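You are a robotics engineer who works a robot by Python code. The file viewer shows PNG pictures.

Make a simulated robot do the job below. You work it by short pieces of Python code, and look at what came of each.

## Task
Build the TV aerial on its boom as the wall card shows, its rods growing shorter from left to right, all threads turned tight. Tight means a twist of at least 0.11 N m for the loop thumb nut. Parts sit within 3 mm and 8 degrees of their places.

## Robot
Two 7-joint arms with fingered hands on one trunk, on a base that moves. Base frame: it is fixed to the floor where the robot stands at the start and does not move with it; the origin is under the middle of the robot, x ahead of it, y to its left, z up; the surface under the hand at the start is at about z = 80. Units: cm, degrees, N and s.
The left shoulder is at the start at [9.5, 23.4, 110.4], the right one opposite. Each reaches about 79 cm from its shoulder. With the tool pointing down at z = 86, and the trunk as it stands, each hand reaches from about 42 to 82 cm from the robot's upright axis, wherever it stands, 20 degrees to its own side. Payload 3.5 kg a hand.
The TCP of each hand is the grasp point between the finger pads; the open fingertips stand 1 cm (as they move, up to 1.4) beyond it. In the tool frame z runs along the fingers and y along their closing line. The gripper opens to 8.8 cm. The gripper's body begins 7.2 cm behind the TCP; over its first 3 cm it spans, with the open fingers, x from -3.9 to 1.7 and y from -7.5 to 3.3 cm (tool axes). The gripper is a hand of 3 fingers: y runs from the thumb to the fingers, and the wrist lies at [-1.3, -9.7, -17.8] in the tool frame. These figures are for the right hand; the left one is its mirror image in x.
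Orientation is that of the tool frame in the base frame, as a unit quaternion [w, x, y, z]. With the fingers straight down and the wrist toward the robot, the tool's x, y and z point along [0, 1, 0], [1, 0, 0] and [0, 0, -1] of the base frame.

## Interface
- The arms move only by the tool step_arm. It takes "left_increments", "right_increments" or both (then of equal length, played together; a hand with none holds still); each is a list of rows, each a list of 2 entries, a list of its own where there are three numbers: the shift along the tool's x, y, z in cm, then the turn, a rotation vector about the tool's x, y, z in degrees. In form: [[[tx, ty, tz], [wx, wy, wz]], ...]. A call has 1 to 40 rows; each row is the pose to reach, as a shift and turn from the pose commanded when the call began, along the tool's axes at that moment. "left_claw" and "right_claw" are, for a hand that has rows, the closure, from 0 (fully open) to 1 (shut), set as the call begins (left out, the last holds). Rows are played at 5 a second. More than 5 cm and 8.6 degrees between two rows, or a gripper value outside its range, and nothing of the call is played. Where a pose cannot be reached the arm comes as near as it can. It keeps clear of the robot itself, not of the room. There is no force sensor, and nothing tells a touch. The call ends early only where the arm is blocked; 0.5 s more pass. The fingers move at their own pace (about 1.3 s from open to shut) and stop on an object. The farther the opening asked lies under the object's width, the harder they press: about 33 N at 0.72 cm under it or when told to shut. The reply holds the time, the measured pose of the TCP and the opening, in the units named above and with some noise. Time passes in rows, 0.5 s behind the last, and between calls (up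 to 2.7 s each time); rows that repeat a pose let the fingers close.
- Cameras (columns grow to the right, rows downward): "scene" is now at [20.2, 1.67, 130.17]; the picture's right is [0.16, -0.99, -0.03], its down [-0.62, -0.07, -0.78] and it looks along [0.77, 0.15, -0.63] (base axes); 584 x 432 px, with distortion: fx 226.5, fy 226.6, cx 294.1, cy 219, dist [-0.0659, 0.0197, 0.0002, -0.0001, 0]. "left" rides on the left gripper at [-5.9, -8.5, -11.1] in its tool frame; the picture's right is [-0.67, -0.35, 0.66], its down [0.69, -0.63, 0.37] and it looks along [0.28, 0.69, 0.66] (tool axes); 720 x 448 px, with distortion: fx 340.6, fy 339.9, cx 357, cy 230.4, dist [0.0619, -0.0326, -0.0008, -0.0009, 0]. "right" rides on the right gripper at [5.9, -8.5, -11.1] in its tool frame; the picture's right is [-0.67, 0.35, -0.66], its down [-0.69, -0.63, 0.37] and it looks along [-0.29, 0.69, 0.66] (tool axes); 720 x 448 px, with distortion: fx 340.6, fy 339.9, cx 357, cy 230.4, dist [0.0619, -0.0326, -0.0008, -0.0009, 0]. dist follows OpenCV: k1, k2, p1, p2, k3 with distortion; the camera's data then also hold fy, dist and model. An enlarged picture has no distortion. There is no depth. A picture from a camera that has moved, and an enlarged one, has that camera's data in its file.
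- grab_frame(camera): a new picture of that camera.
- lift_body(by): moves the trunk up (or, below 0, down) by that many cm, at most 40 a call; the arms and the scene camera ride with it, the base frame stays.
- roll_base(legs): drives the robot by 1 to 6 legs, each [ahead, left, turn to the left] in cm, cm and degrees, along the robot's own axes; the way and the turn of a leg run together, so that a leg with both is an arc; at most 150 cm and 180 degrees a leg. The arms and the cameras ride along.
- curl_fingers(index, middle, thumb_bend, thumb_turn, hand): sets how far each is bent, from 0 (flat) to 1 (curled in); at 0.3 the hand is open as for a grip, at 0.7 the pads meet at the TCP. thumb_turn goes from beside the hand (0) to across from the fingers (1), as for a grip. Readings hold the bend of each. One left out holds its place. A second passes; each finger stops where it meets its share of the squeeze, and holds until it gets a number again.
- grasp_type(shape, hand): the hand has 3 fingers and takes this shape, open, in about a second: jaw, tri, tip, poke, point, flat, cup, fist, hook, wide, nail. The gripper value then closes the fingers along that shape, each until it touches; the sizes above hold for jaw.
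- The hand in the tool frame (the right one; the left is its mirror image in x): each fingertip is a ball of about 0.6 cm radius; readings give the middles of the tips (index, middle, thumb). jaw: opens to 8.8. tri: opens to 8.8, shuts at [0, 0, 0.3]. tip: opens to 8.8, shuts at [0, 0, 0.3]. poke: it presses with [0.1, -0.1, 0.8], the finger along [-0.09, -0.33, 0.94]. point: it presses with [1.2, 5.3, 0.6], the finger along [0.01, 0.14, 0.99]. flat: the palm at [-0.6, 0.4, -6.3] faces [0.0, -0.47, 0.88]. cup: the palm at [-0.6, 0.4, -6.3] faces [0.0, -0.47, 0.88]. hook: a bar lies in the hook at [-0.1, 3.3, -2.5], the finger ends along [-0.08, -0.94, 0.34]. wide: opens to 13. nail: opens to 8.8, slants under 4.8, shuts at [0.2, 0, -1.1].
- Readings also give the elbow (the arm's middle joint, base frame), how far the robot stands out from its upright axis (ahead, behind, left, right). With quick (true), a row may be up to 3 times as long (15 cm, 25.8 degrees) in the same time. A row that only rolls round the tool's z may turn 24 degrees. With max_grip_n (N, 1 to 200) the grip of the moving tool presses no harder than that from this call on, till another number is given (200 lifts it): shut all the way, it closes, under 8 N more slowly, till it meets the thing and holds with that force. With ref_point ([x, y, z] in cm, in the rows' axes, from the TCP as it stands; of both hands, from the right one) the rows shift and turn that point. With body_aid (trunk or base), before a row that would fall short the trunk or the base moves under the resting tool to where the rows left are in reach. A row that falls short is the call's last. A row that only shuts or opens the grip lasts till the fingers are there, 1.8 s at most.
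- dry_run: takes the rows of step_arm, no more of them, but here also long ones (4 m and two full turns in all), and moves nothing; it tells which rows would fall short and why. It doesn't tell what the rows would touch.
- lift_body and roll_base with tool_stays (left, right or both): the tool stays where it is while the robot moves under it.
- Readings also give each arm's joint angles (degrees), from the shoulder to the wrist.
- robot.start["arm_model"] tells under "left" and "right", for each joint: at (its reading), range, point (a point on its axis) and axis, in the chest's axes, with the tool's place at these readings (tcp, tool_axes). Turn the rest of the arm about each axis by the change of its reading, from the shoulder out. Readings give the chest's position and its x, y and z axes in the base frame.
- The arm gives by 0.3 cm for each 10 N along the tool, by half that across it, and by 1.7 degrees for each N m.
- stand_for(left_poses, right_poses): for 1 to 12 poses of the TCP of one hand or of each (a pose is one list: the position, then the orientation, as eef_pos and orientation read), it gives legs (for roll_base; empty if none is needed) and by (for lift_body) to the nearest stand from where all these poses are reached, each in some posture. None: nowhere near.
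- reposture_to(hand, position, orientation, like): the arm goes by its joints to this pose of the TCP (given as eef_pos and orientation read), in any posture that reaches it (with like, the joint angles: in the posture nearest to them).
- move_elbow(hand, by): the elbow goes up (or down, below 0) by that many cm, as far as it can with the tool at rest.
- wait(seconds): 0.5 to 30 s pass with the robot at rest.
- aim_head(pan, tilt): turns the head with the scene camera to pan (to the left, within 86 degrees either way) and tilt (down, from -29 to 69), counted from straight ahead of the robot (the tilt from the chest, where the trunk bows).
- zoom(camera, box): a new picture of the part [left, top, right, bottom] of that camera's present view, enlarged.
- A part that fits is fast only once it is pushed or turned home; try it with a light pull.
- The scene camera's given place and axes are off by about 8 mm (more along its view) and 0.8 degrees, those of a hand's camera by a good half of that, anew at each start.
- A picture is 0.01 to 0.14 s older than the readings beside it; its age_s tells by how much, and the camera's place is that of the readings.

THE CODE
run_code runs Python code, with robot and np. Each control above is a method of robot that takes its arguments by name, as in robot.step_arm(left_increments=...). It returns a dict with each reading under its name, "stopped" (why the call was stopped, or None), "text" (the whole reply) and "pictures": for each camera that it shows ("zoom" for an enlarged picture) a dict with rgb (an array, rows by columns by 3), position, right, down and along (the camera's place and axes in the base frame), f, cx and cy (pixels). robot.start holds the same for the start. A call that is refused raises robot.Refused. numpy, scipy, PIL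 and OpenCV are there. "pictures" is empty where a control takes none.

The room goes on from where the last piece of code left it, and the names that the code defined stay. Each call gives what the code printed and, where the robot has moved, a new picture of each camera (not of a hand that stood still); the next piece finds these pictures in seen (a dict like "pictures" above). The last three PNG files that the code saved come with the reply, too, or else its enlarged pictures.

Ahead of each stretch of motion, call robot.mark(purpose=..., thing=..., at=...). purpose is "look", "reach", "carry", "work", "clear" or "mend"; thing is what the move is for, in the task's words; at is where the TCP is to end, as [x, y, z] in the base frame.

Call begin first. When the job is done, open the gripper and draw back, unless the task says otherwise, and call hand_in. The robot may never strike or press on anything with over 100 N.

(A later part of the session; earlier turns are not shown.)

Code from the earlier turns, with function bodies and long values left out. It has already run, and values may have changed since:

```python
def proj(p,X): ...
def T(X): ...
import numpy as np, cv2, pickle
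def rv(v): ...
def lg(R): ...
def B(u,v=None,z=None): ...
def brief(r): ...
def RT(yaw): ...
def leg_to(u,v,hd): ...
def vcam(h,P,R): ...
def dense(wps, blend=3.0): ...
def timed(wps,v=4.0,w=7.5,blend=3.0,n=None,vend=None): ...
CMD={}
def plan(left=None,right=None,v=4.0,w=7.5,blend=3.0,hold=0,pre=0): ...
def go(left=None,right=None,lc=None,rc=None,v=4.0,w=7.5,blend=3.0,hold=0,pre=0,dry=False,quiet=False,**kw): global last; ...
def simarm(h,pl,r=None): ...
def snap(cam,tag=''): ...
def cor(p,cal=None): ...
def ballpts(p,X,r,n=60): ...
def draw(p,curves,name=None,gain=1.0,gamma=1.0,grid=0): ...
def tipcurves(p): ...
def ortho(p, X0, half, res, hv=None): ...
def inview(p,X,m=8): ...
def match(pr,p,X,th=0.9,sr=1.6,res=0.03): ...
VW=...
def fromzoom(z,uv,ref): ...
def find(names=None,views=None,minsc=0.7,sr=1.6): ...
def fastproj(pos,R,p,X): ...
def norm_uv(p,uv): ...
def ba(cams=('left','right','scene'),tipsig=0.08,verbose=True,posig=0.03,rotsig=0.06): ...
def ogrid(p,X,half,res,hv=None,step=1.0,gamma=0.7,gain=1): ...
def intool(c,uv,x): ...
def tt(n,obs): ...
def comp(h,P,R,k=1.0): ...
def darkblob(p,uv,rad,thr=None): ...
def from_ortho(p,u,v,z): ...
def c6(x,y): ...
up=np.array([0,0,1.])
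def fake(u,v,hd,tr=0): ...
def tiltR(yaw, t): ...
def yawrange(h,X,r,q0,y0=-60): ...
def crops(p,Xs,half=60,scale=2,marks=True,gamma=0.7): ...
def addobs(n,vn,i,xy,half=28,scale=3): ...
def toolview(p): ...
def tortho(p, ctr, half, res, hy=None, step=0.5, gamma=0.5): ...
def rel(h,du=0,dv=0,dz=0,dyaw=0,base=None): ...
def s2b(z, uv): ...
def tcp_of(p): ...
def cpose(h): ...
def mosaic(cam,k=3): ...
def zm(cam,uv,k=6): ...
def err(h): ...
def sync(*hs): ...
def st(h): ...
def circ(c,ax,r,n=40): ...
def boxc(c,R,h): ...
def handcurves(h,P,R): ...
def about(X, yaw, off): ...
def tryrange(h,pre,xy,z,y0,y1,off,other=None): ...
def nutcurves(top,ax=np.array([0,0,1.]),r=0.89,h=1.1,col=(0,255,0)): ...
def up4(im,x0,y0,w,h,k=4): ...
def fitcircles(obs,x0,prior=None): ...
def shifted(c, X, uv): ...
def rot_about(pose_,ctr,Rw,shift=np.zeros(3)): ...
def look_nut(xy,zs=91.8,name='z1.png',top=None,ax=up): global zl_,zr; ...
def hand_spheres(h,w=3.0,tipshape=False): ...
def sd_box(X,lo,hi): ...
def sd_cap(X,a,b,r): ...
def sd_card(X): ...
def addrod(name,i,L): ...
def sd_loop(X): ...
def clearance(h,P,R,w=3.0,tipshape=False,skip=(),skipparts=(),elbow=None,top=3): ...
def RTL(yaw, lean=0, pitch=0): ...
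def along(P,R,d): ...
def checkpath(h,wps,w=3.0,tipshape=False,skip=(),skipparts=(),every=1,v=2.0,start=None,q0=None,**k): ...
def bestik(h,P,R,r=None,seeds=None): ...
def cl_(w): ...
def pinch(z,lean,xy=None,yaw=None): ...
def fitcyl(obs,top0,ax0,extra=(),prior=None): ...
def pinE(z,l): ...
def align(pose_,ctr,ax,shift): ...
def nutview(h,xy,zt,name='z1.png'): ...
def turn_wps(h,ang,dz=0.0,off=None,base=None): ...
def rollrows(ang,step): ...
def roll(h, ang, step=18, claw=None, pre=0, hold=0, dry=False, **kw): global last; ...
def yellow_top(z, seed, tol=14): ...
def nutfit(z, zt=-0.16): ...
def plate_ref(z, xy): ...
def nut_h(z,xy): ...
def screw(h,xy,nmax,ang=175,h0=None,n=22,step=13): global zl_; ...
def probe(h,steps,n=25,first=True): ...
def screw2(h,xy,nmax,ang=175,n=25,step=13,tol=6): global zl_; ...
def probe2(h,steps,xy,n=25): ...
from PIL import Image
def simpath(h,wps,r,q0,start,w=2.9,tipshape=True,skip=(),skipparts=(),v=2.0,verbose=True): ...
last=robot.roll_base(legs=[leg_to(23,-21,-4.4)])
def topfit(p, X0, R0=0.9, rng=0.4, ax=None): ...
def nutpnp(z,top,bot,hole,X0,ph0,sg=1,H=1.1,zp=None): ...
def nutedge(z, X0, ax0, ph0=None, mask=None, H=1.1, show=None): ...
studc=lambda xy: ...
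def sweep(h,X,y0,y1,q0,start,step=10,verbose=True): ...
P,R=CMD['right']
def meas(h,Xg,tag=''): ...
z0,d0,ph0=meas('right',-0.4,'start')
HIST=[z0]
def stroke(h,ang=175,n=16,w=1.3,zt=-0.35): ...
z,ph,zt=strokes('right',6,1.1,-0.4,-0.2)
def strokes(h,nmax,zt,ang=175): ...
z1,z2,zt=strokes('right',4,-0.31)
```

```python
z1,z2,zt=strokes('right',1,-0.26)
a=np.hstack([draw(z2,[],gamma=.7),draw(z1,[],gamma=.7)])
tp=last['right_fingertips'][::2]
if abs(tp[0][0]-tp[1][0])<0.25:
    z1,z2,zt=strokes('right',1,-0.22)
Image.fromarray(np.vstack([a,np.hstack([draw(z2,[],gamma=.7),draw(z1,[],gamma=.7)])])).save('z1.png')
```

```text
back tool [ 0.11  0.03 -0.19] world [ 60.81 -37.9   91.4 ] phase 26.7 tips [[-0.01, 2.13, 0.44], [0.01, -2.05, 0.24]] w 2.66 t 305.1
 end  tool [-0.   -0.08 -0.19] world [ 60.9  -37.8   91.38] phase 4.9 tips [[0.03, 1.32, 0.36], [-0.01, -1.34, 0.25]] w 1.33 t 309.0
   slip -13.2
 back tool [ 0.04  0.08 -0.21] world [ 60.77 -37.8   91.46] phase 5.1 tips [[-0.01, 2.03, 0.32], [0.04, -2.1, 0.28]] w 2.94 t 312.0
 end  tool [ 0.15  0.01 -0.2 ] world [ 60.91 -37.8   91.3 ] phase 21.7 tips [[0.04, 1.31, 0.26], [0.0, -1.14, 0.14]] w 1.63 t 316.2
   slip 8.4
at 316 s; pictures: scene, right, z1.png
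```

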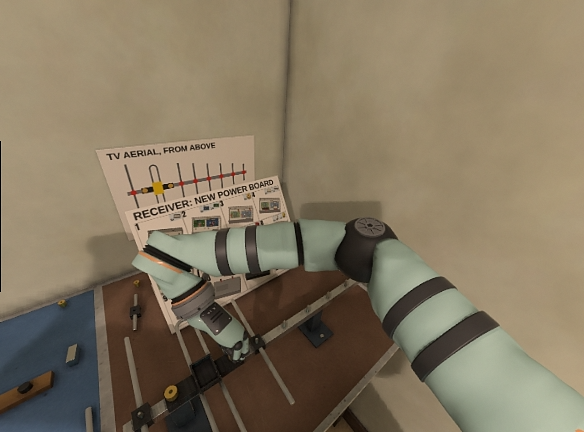

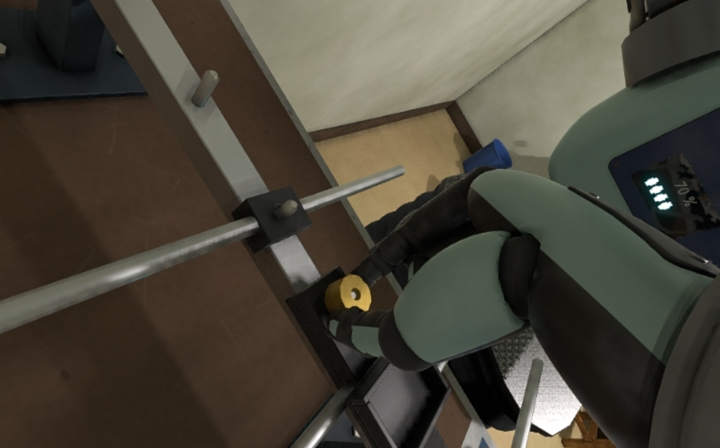

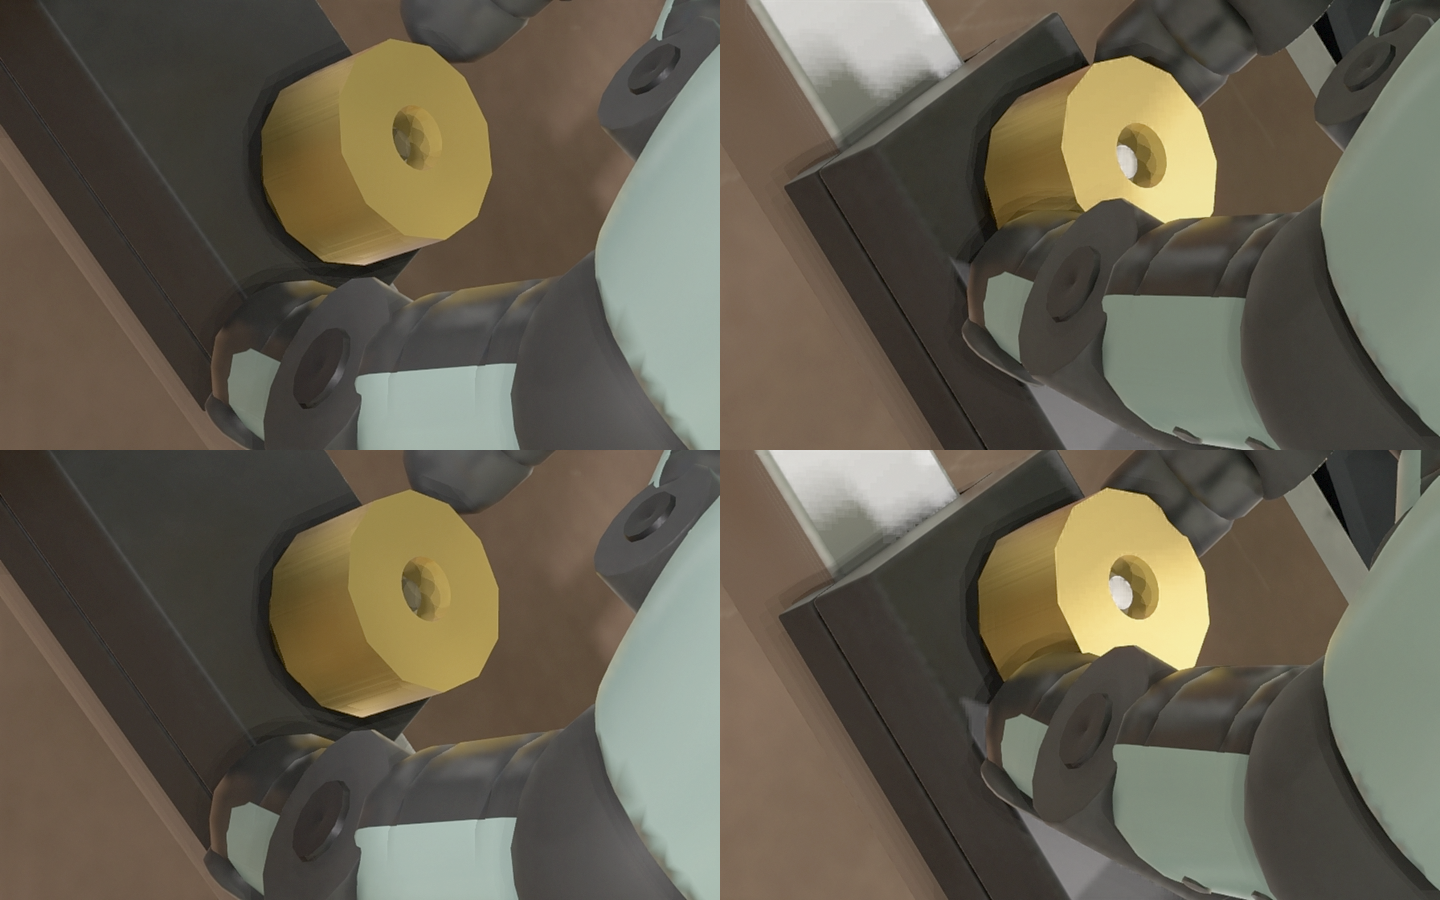

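```python
roll('right',175,20,claw=cl_(2.9),pre=1)
print(clearance('right',*CMD['right'],8.8,False,top=4), clearance('right',*CMD['right'],5,False,top=4))
last=robot.grasp_type(shape='jaw',hand='right')
z,d,ph=meas('right',-0.17,'open'); Image.fromarray(draw(z,[],gamma=.7)).save('z1.png')
print(last['right_fingertips'])
```

```text
[(1.27, 'loop', 'indextip'), (2.86, 'rodd', 'thumbtip'), (3.52, 'boom', 'indextip'), (3.97, 'studs', 'indextip')] [(1.03, 'loop', 'indextip'), (2.04, 'boom', 'indextip'), (2.09, 'studs', 'indextip'), (3.05, 'rodd', 'thumbtip')]
open tool [ 0.07 -0.04 -0.09] world [ 60.76 -37.89  91.27] phase 21.7 tips [[0.46, 4.89, 0.21], [0.02, -5.01, 0.2]] w 8.1 t 320.7
[[0.46, 4.89, 0.21], [-0.89, 4.62, 0.36], [0.02, -5.01, 0.2]]
at 321 s; pictures: scene, right, z1.png
```

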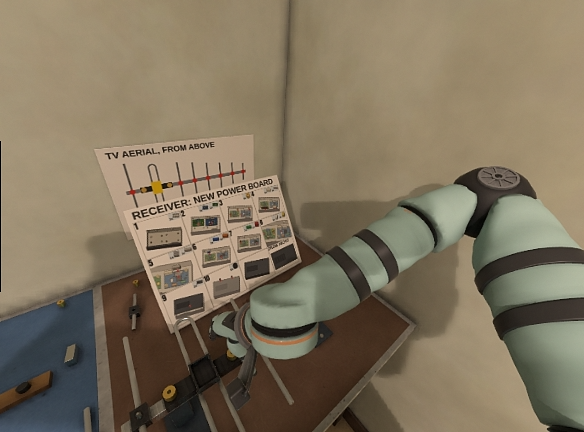

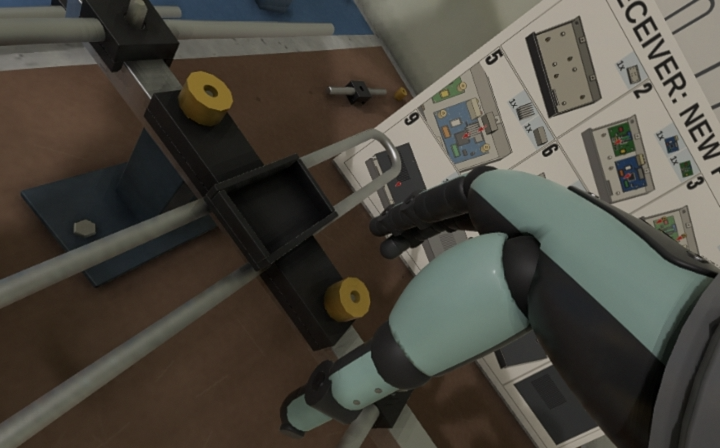

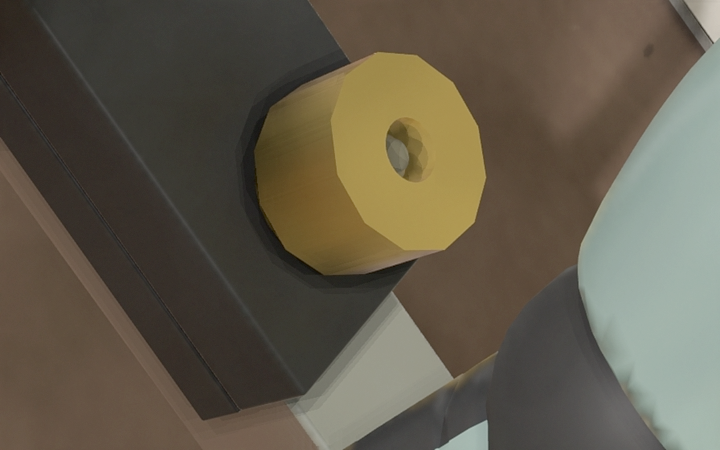

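```python
P,R=CMD['right']; OFF=np.array([-0.2,-0.05,0])
go(right=[(P+R@np.array([0.27,0.01,0.12]),R)],rc=cl_(1.0),hold=4,max_grip_n=200,quiet=True)
def jmeas(h,tag=''):
    z=zm(h,(345,312) if h=='right' else (378,312),5); P,R=z['tcp']
    X,X2,r_,ph=topfit(z,P+R@np.array([-0.2,-0.05,-0.22])); d=R.T@(X2-P)
    e=np.mean([lg(cpose(h)[1]@CMD[h][1].T) for i in range(3)],0)
    print(tag,'tool',d.round(2),'phase',ph,'tips',last[h+'_fingertips'],'w',last[h+'_gripper_width'],'rot err',e.round(2),'t',last['time_s']); return z,d,ph
z,d,ph=jmeas('right','grip'); ims=[draw(z,[],gamma=.7)]
def jturn(h,ang):
    go(**{h:turn_wps(h,-ang,off=OFF)},blend=0.01,quiet=True)
    return jmeas(h,f'turn {ang}')
z,d,ph=jturn('right',20); ims.append(draw(z,[],gamma=.7))
Image.fromarray(np.hstack(ims)).save('z1.png')
```

```text
grip tool [-0.25 -0.12 -0.3 ] phase 21.6 tips [[0.58, 0.81, 0.31], [-0.88, 1.1, 0.32], [0.03, -1.3, 0.03]] w 1.44 rot err [-0.26 -0.3   0.12] t 322.5
turn 20 tool [-0.33 -0.16 -0.29] phase 9.4 tips [[0.37, 0.79, 0.29], [-1.01, 1.02, 0.27], [0.04, -1.26, 0.08]] w 1.29 rot err [-0.15 -0.14  0.19] t 324.0
at 324 s; pictures: scene, right, z1.png
```

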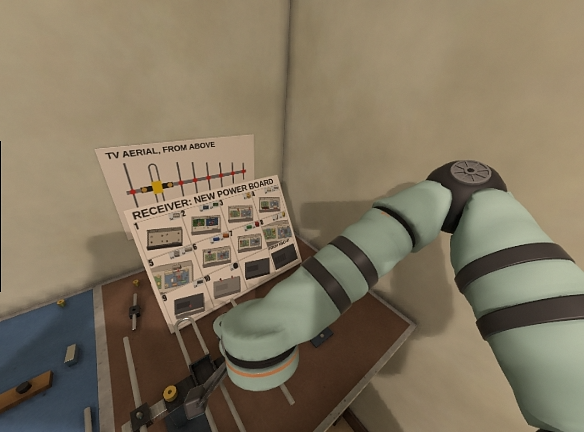

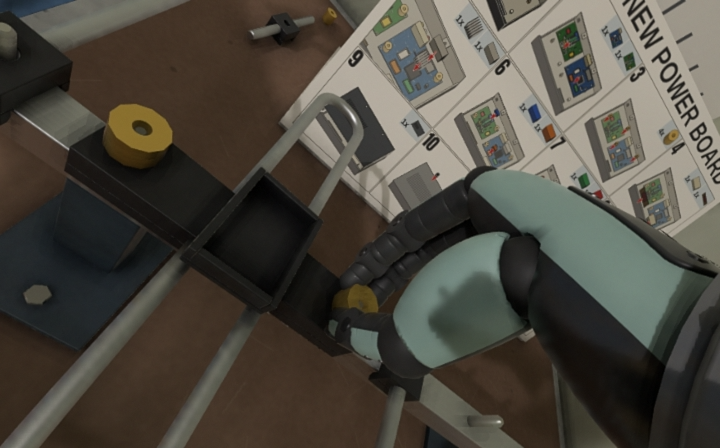

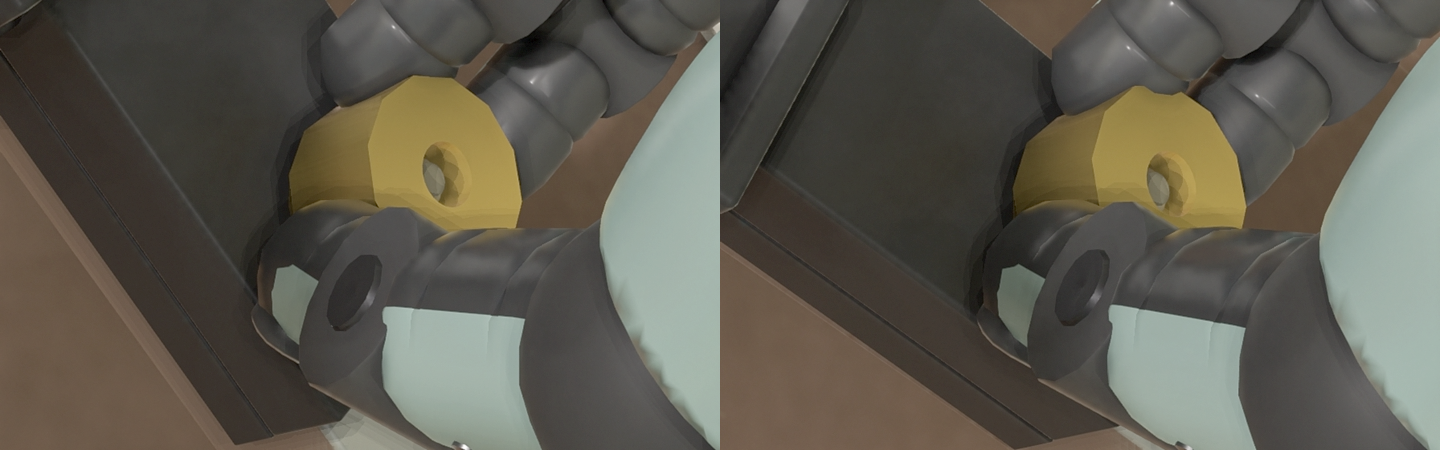

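```python
ims=[]; tot=20
for i in range(5):
    p0=ph; z,d,ph=jturn('right',22); tot+=22; ims.append(draw(z,[],gamma=.7)[:,200:620]); adv=(ph-p0+3)%30-3; print('   advanced',round(adv,1))
    if adv<16 or last['stopped']: break
Image.fromarray(np.hstack(ims[-3:])).save('z1.png'); print(tot)
```

```text
turn 22 tool [-0.3  -0.15 -0.29] phase 23.4 tips [[0.44, 0.7, 0.35], [-0.91, 1.02, 0.27], [-0.14, -1.29, 0.17]] w 1.28 rot err [-0.1  -0.33  0.12] t 325.5
   advanced 14.0
42
at 325 s; pictures: scene, right, z1.png
```

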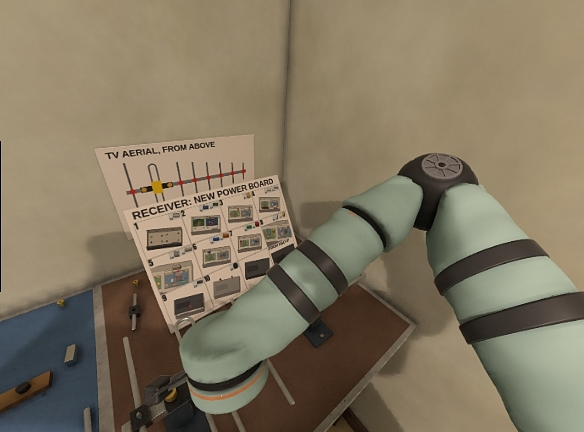

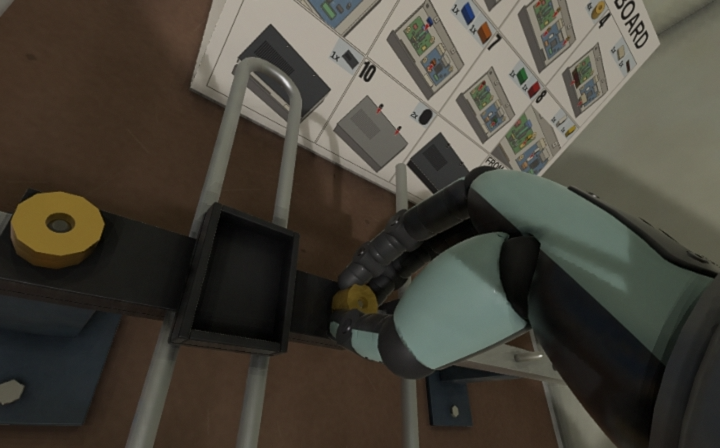

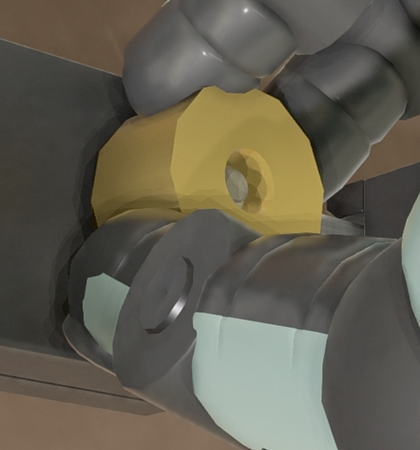

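```python
ims=[]
for i in range(3):
    p0=ph; z,d,ph=jturn('right',15); tot+=15; ims.append(draw(z,[],gamma=.7)[:,200:620]); adv=(ph-p0+5)%30-5; print('   advanced',round(adv,1))
    if adv<2 or last['stopped'] or last['right_fingertips'][2][0]<-0.55: break
Image.fromarray(np.hstack(ims[-3:])).save('z1.png'); print(tot)
```

```text
turn 15 tool [-0.29 -0.14 -0.29] phase 6.9 tips [[0.44, 0.7, 0.35], [-0.94, 0.91, 0.27], [-0.14, -1.29, 0.17]] w 1.27 rot err [-0.19 -0.12 -0.07] t 326.8
   advanced 13.5
turn 15 tool [-0.29 -0.12 -0.25] phase 22.5 tips [[0.44, 0.7, 0.35], [-0.94, 0.91, 0.27], [-0.06, -1.29, 0.11]] w 1.24 rot err [-0.16 -0.27 -0.25] t 328.1
   advanced 15.6
turn 15 tool [-0.4  -0.16 -0.25] phase 4.4 tips [[0.28, 0.71, 0.33], [-1.01, 0.88, 0.23], [-0.09, -1.38, 0.02]] w 1.23 rot err [ 0.01 -0.49  0.17] t 329.4
   advanced 11.9
87
at 329 s; pictures: scene, right, z1.png
```

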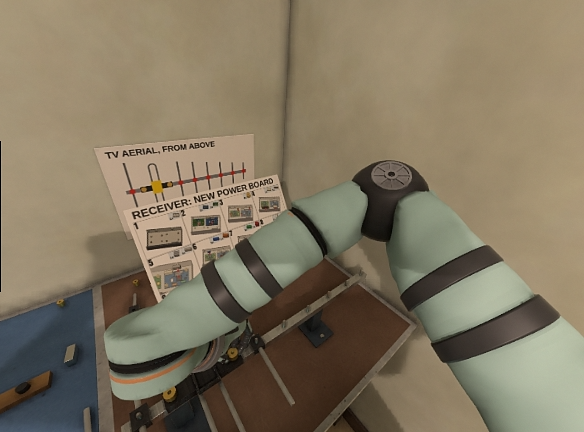

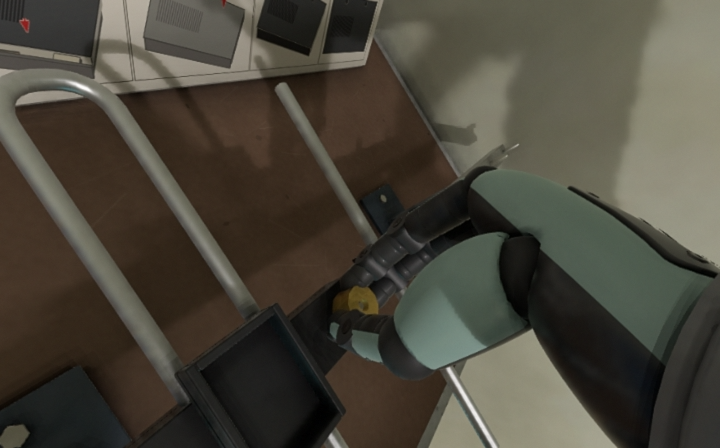

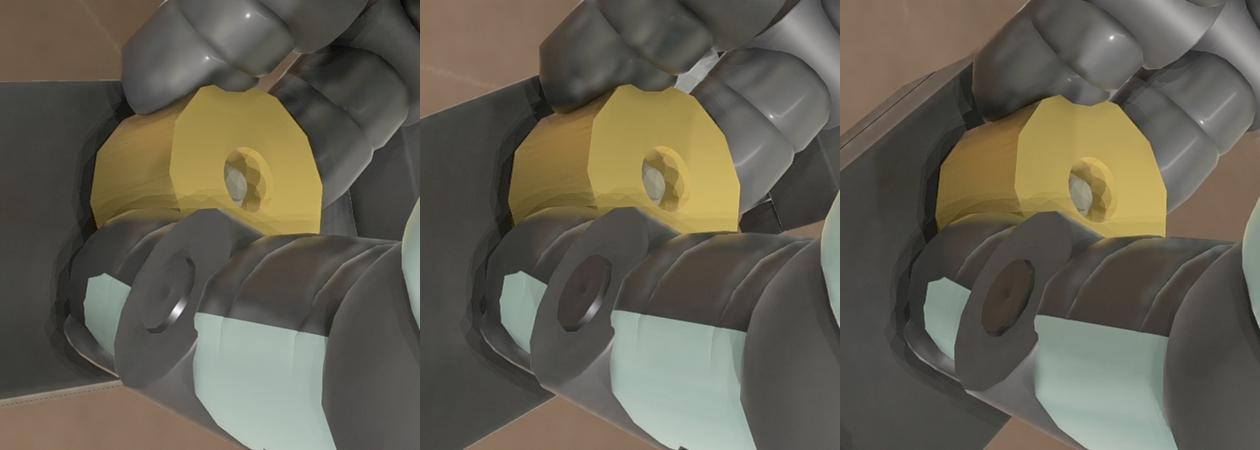

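```python
ims=[]
for i in range(4):
    p0=ph; z,d,ph=jturn('right',22); tot+=22; ims.append(draw(z,[],gamma=.7)[:,200:620]); adv=(ph-p0+3)%30-3; print('   advanced',round(adv,1))
    if adv<8 or last['stopped'] or last['right_fingertips'][2][0]<-0.55: break
Image.fromarray(np.hstack(ims[-3:])).save('z1.png'); print(tot)
```

```text
turn 22 tool [-0.41 -0.26 -0.24] phase 8.9 tips [[0.56, 0.52, 0.28], [-0.95, 0.93, 0.33], [0.17, -1.27, 0.26]] w 0.86 rot err [-0.02 -0.56  0.12] t 330.9
   advanced 4.5
109
at 331 s; pictures: scene, right, z1.png
```

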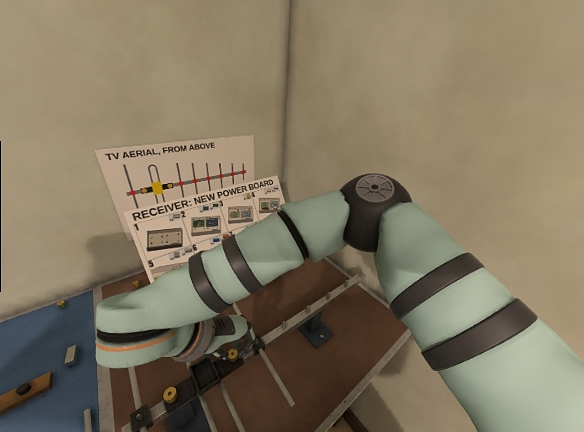

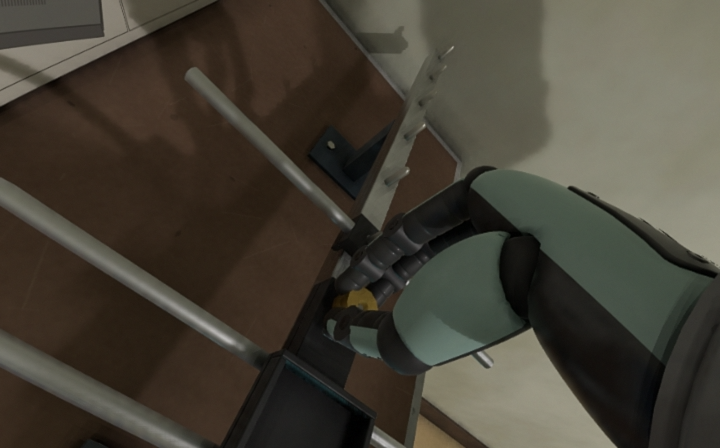

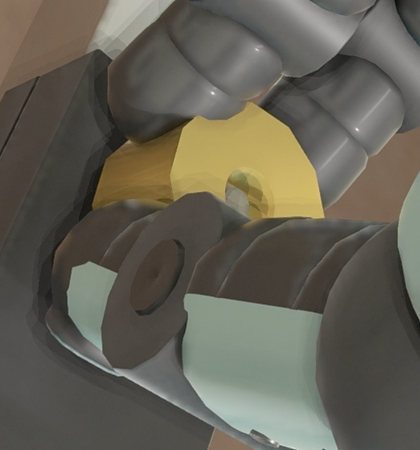

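```python
P,R=CMD['right']
go(right=[(P+R@np.array([-0.2,-0.05,0.0]),R)],rc=cl_(2.7),pre=1,quiet=True)
z,d,ph=jmeas('right','open'); Image.fromarray(draw(z,[],gamma=.7)).save('z1.png')
```

```text
open tool [ 0.05 -0.11 -0.26] phase 8.1 tips [[0.5, 1.83, 0.35], [-0.96, 2.04, 0.33], [-0.01, -2.13, 0.15]] w 2.95 rot err [-0.14 -0.36 -0.22] t 332.8
at 333 s; pictures: scene, right, z1.png
```

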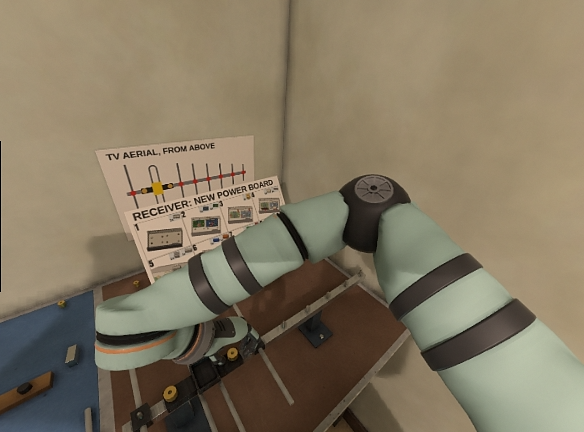

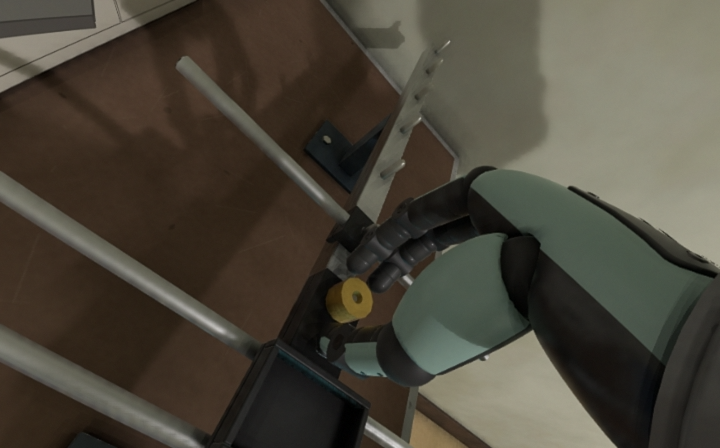

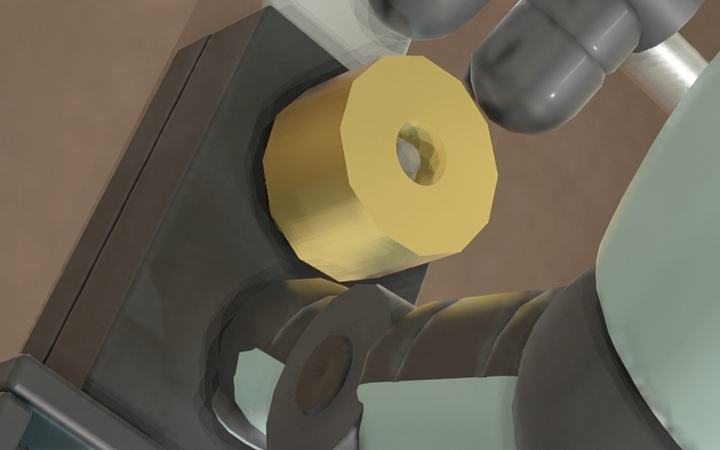

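```python
def tighten(h,shift,ang=28,claw=1.0):
    global last
    P,R=CMD[h]; s=[float(x) for x in shift]; n=int(np.ceil(ang/14))
    rows=[[s,[0,0,0]]]*3+[[s,[0,0,ang*(k+1)/n]] for k in range(n)]
    last=robot.step_arm(**{h+'_increments':rows,h+'_claw':claw},max_grip_n=200); CMD[h]=(P+R@np.array(s),R@rv([0,0,ang]))
    if last['stopped']: print(last['stopped']); sync(h)
p0=ph; tighten('right',(0.12,0,0))
z,d,ph=jmeas('right','turned'); print('advanced',(ph-p0+2)%30-2); Image.fromarray(draw(z,[],gamma=.7)).save('z1.png')
```

```text
turned tool [-0.25 -0.02 -0.26] phase 7.8 tips [[0.61, 0.67, 0.29], [-1.17, 0.95, 0.38], [-0.27, -1.09, 0.09]] w 0.59 rot err [ 0.06 -0.28 -0.14] t 334.2
advanced -0.2999999999999998
at 334 s; pictures: scene, right, z1.png
```

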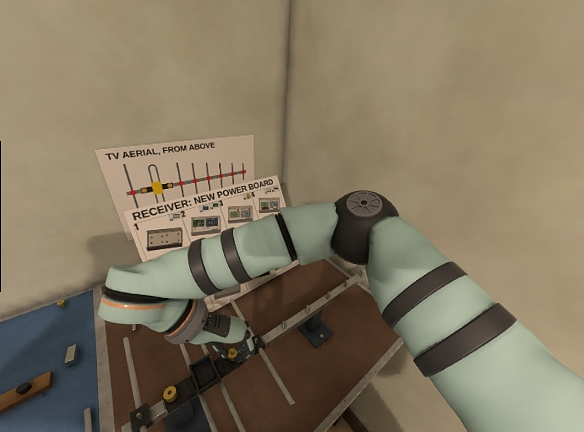

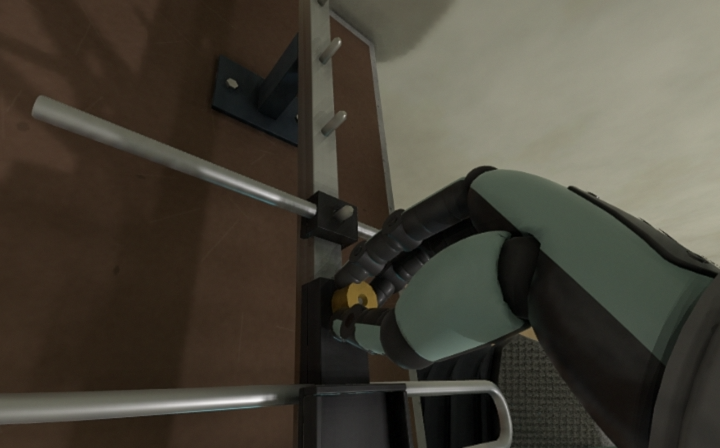

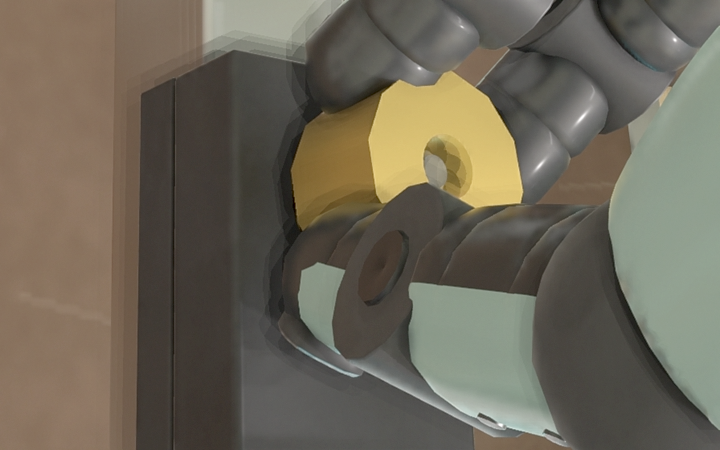

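```python
p0=ph; roll('right',-15,15)
z,d,ph=jmeas('right','turned'); print('advanced',(ph-p0+5)%30-5); Image.fromarray(draw(z,[],gamma=.7)).save('z1.png')
```

```text
turned tool [-0.41  0.04 -0.27] phase 8.9 tips [[0.63, 0.64, 0.33], [-1.23, 0.91, 0.32], [-0.63, -1.16, 0.2]] w 0.38 rot err [-0.43 -0.38  0.05] t 335.1
advanced 1.1000000000000005
at 335 s; pictures: scene, right, z1.png
```

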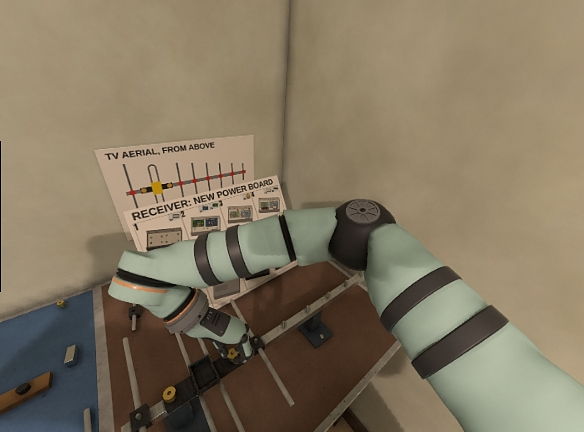

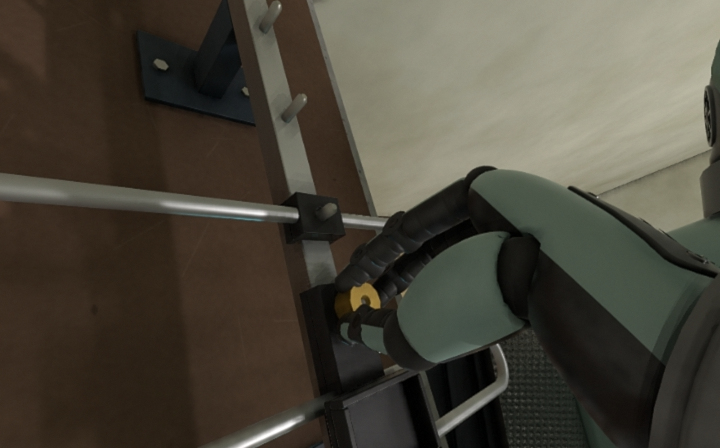

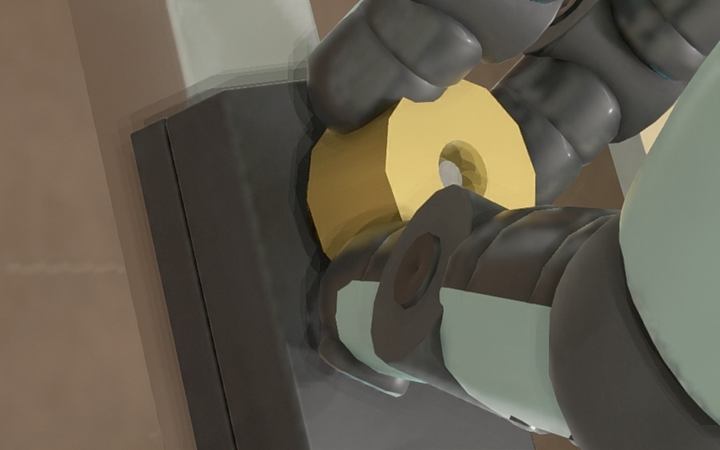

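```python
P,R=CMD['right']
go(right=[(P+up*0.05,R)],rc=cl_(2.8),pre=1,quiet=True)
z,d,phB=jmeas('right','open'); Image.fromarray(draw(z,[],gamma=.7)).save('z1.png')
robot.mark(purpose='work',thing='first loop thumb nut',at=[float(x) for x in B(60.8,-27.5,91.1)])
P,R=CMD['right']; print(T(P))
PA=B(60.72,-27.42,T(P)[2]); RA_=RT(-40)
wp=[(P+up*3.0,R),(PA+up*3.0,RA_),(PA+up*1.7,RA_)]
simpath('right',wp,last,last['right_joint angles'],CMD['right'],w=2.9,tipshape=False)
go(right=wp,blend=1.5)
z=zm('right',(320,315),4); P,R=z['tcp']; X,X2,r_,ph=topfit(z,B(60.82,-27.5,91.3)); print(T(X2),R.T@(X2-P),ph); Image.fromarray(draw(z,[],gamma=.7)).save('z2.png')
```

```text
open tool [-0.11  0.01 -0.27] phase 10.9 tips [[0.53, 1.97, 0.41], [-0.87, 2.01, 0.33], [0.07, -2.14, 0.22]] w 2.91 rot err [ 0.06 -0.3   0.18] t 337.0
[ 60.73 -37.75  91.05]
right short 0.0 margin 21 q [125.0, 20.0, -93.0, 112.0, -136.0, 110.0, -77.0] elb [ 51. -48. 122.] [(0.8, 'loop', 'thumbtip', 0), (1.16, 'nutA', 'indextip', 23), (1.18, 'studs', 'thumbtip', 0), (1.8, 'boom', 'indextip', 0), (1.93, 'rodd', 'indextip', 0), (2.55, 'rod1', 'thumbtip', 23)]
t=340.6 stop=None
 left: T=[ 68.06  -3.04 102.75] rot=[ -0.2   0.1 -74.9] w=3.02 q=[108, 121, -86, 128, 147, -69, -12] elb=[ 46.  26. 119.]
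 right: T=[ 60.88 -27.48  92.91] rot=[ -0.3  -0.4 -40.1] w=2.91 q=[126, 20, -93, 112, -136, 111, -77] elb=[ 51. -49. 122.]
 base T=[ 21.54 -20.78] hd=-4.4 chest=[ 25.1 -21.6 109.5] cx=[0.9752, -0.0762, -0.2076] travel=[-17.6, 27.9] out=[44.2, 25.7, 59.8, 29.9]
  err right [ 0.16 -0.06  0.16] [-0.39 -0.25 -0.07]
[ 60.81 -27.49  91.41] [-0.07 -0.12  1.41] 11.0
at 341 s; pictures: scene, right, z1.png, z2.png
```

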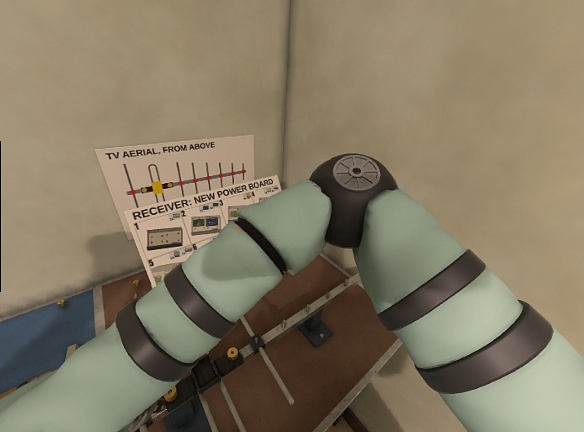

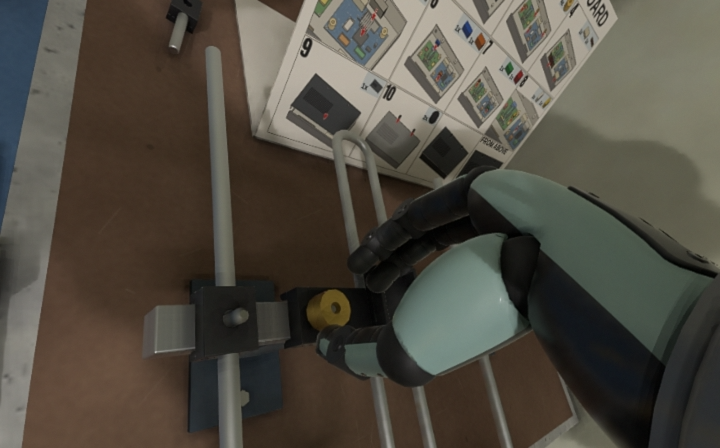

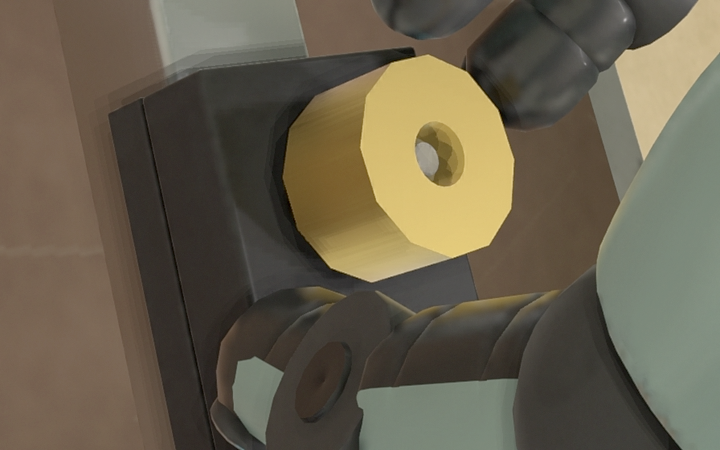

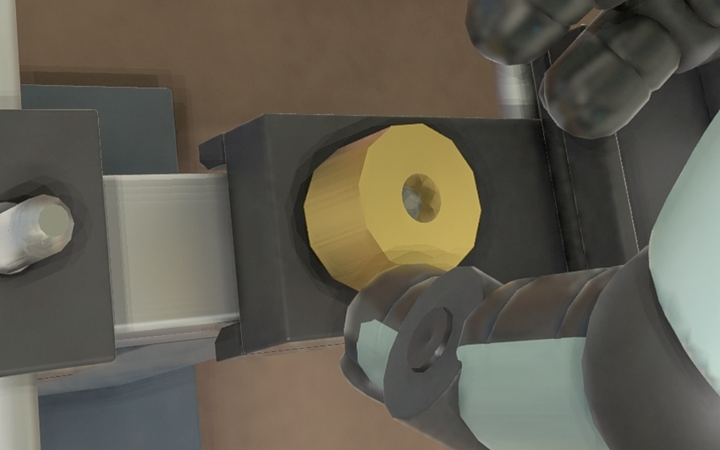

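```python
P,R=CMD['right']; go(right=[(P+R@np.array([0.0,-0.05,1.67]),R)],quiet=True,v=2)
z,d,ph=jmeas('right','open')
p0=ph; tighten('right',(float(np.clip(d[0]+0.08,-.15,.15)),0,0),22)
z,d,ph=jmeas('right','turned'); print('advanced',(ph-p0+3)%30-3); a=draw(z,[],gamma=.7)
p0=ph; roll('right',-20,20)
z,d,ph=jmeas('right','turned'); print('advanced',(ph-p0+3)%30-3); Image.fromarray(np.hstack([a,draw(z,[],gamma=.7)])).save('z1.png')
```

```text
open tool [-0.09 -0.18 -0.22] phase 11.1 tips [[0.53, 1.97, 0.41], [-0.87, 2.01, 0.33], [0.07, -2.14, 0.22]] w 2.91 rot err [-0.23 -0.25 -0.06] t 341.6
turned tool [-0.2  -0.06 -0.25] phase 10.8 tips [[0.6, 0.76, 0.32], [-1.07, 0.82, 0.2], [-0.33, -1.21, 0.2]] w 0.36 rot err [-0.08 -0.27 -0.15] t 343.7
advanced -0.29999999999999893
turned tool [-0.38 -0.03 -0.28] phase 11.3 tips [[0.57, 0.53, 0.32], [-0.97, 0.91, 0.28], [-0.75, -1.13, 0.08]] w 0.37 rot err [-0.23 -0.41  0.14] t 344.5
advanced 0.5
at 344 s; pictures: scene, right, z1.png
```

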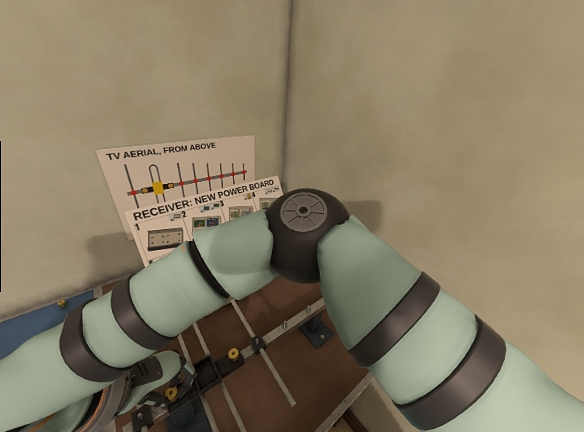

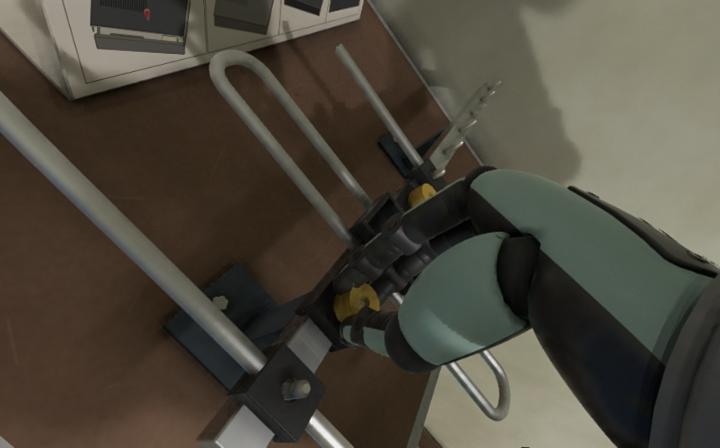

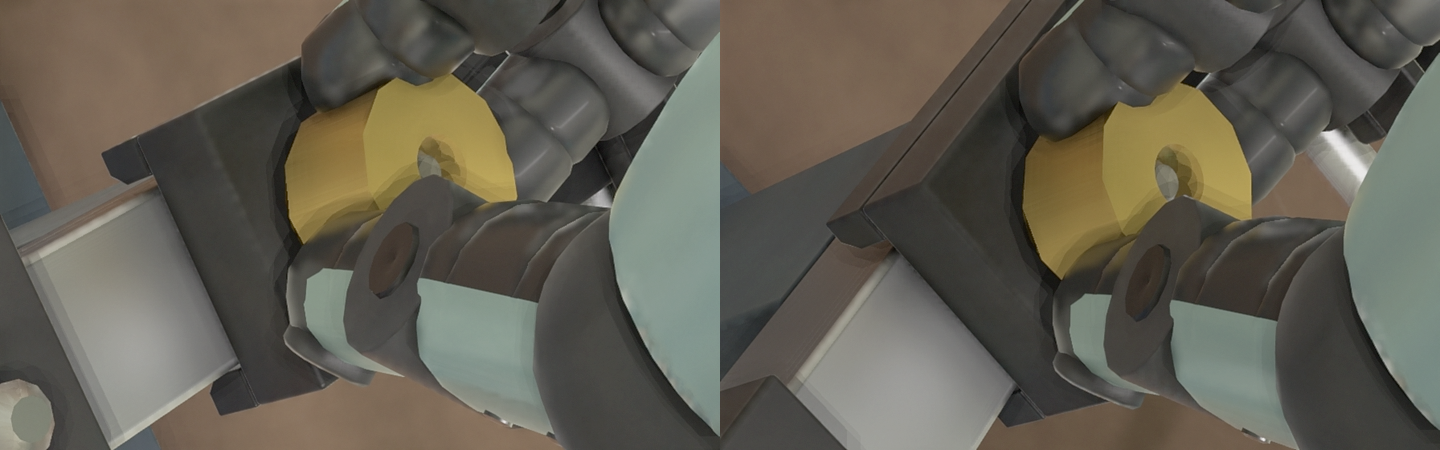

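```python
P,R=CMD['right']
robot.mark(purpose='clear',thing='first loop thumb nut',at=[float(x) for x in B(53,-63,101)])
go(right=[(P+up*0.05,R)],rc=cl_(2.8),pre=1,quiet=True)
z,d,phA=jmeas('right','open')
P,R=CMD['right']
wp=[(P+up*6,R),(B(53,-63,101),RT(-60))]
simpath('right',wp,last,last['right_joint angles'],CMD['right'],w=2.9,tipshape=False)
go(right=wp,blend=3)
zs=zm('scene',proj(cor(VW['SL2']),B(60.8,-32.7,90.5))/3,5); Image.fromarray(draw(zs,[],gamma=.6)).save('z1.png'); VW['Sbox']=zs
robot.mark(purpose='look',thing='green board',at=[float(x) for x in CMD['left'][0]])
last=robot.aim_head(pan=62,tilt=30); brief(last)
VW['SM']=mosaic('scene'); Image.fromarray(draw(VW['SM'],[],gamma=.7,grid=100)).save('z2.png')
```

```text
open tool [-0.03 -0.02 -0.16] phase 11.3 tips [[0.5, 1.99, 0.44], [-0.87, 1.99, 0.39], [-0.02, -2.15, 0.34]] w 2.75 rot err [-0.44 -0.31  0.15] t 346.4
right short 0.0 margin 8 q [130.0, 91.0, -107.0, 136.0, -139.0, 106.0, -105.0] elb [ 25. -73. 124.] [(0.55, 'nutA', 'indextip', 0), (0.71, 'loop', 'middletip', 0), (1.1, 'studs', 'indextip', 0), (1.21, 'rod1', 'thumbtip', 0), (1.85, 'boom', 'indextip', 0)]
t=349.9 stop=None
 left: T=[ 68.04  -3.18 102.84] rot=[ -0.    0.2 -74.9] w=3.02 q=[108, 121, -86, 128, 147, -69, -12] elb=[ 46.  26. 119.]
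 right: T=[ 53.   -62.96 101.2 ] rot=[  0.1  -0.5 -60.2] w=2.76 q=[131, 92, -106, 137, -139, 108, -106] elb=[ 25. -73. 124.]
 base T=[ 21.54 -20.78] hd=-4.4 chest=[ 24.88 -21.77 109.42] cx=[0.9753, -0.0759, -0.2072] travel=[-17.6, 27.9] out=[47.8, 25.7, 59.6, 55.4]
  err right [-0.    0.04  0.2 ] [-0.19 -0.45 -0.23]
t=351.8 stop=None
 left: T=[ 68.05  -3.17 102.83] rot=[ -0.1   0.2 -74.9] w=3.02 q=[108, 121, -86, 128, 147, -69, -12] elb=[ 46.  26. 119.]
 right: T=[ 53.18 -63.   101.33] rot=[  0.1  -0.5 -60.2] w=2.76 q=[131, 92, -106, 137, -139, 108, -106] elb=[ 25. -73. 124.]
 base T=[ 21.54 -20.78] hd=-4.4 chest=[ 24.89 -21.76 109.42] cx=[0.9753, -0.0759, -0.2073] travel=[-17.6, 27.9] out=[47.8, 25.7, 59.6, 55.3]
at 352 s; pictures: scene, right, z1.png, z2.png
```

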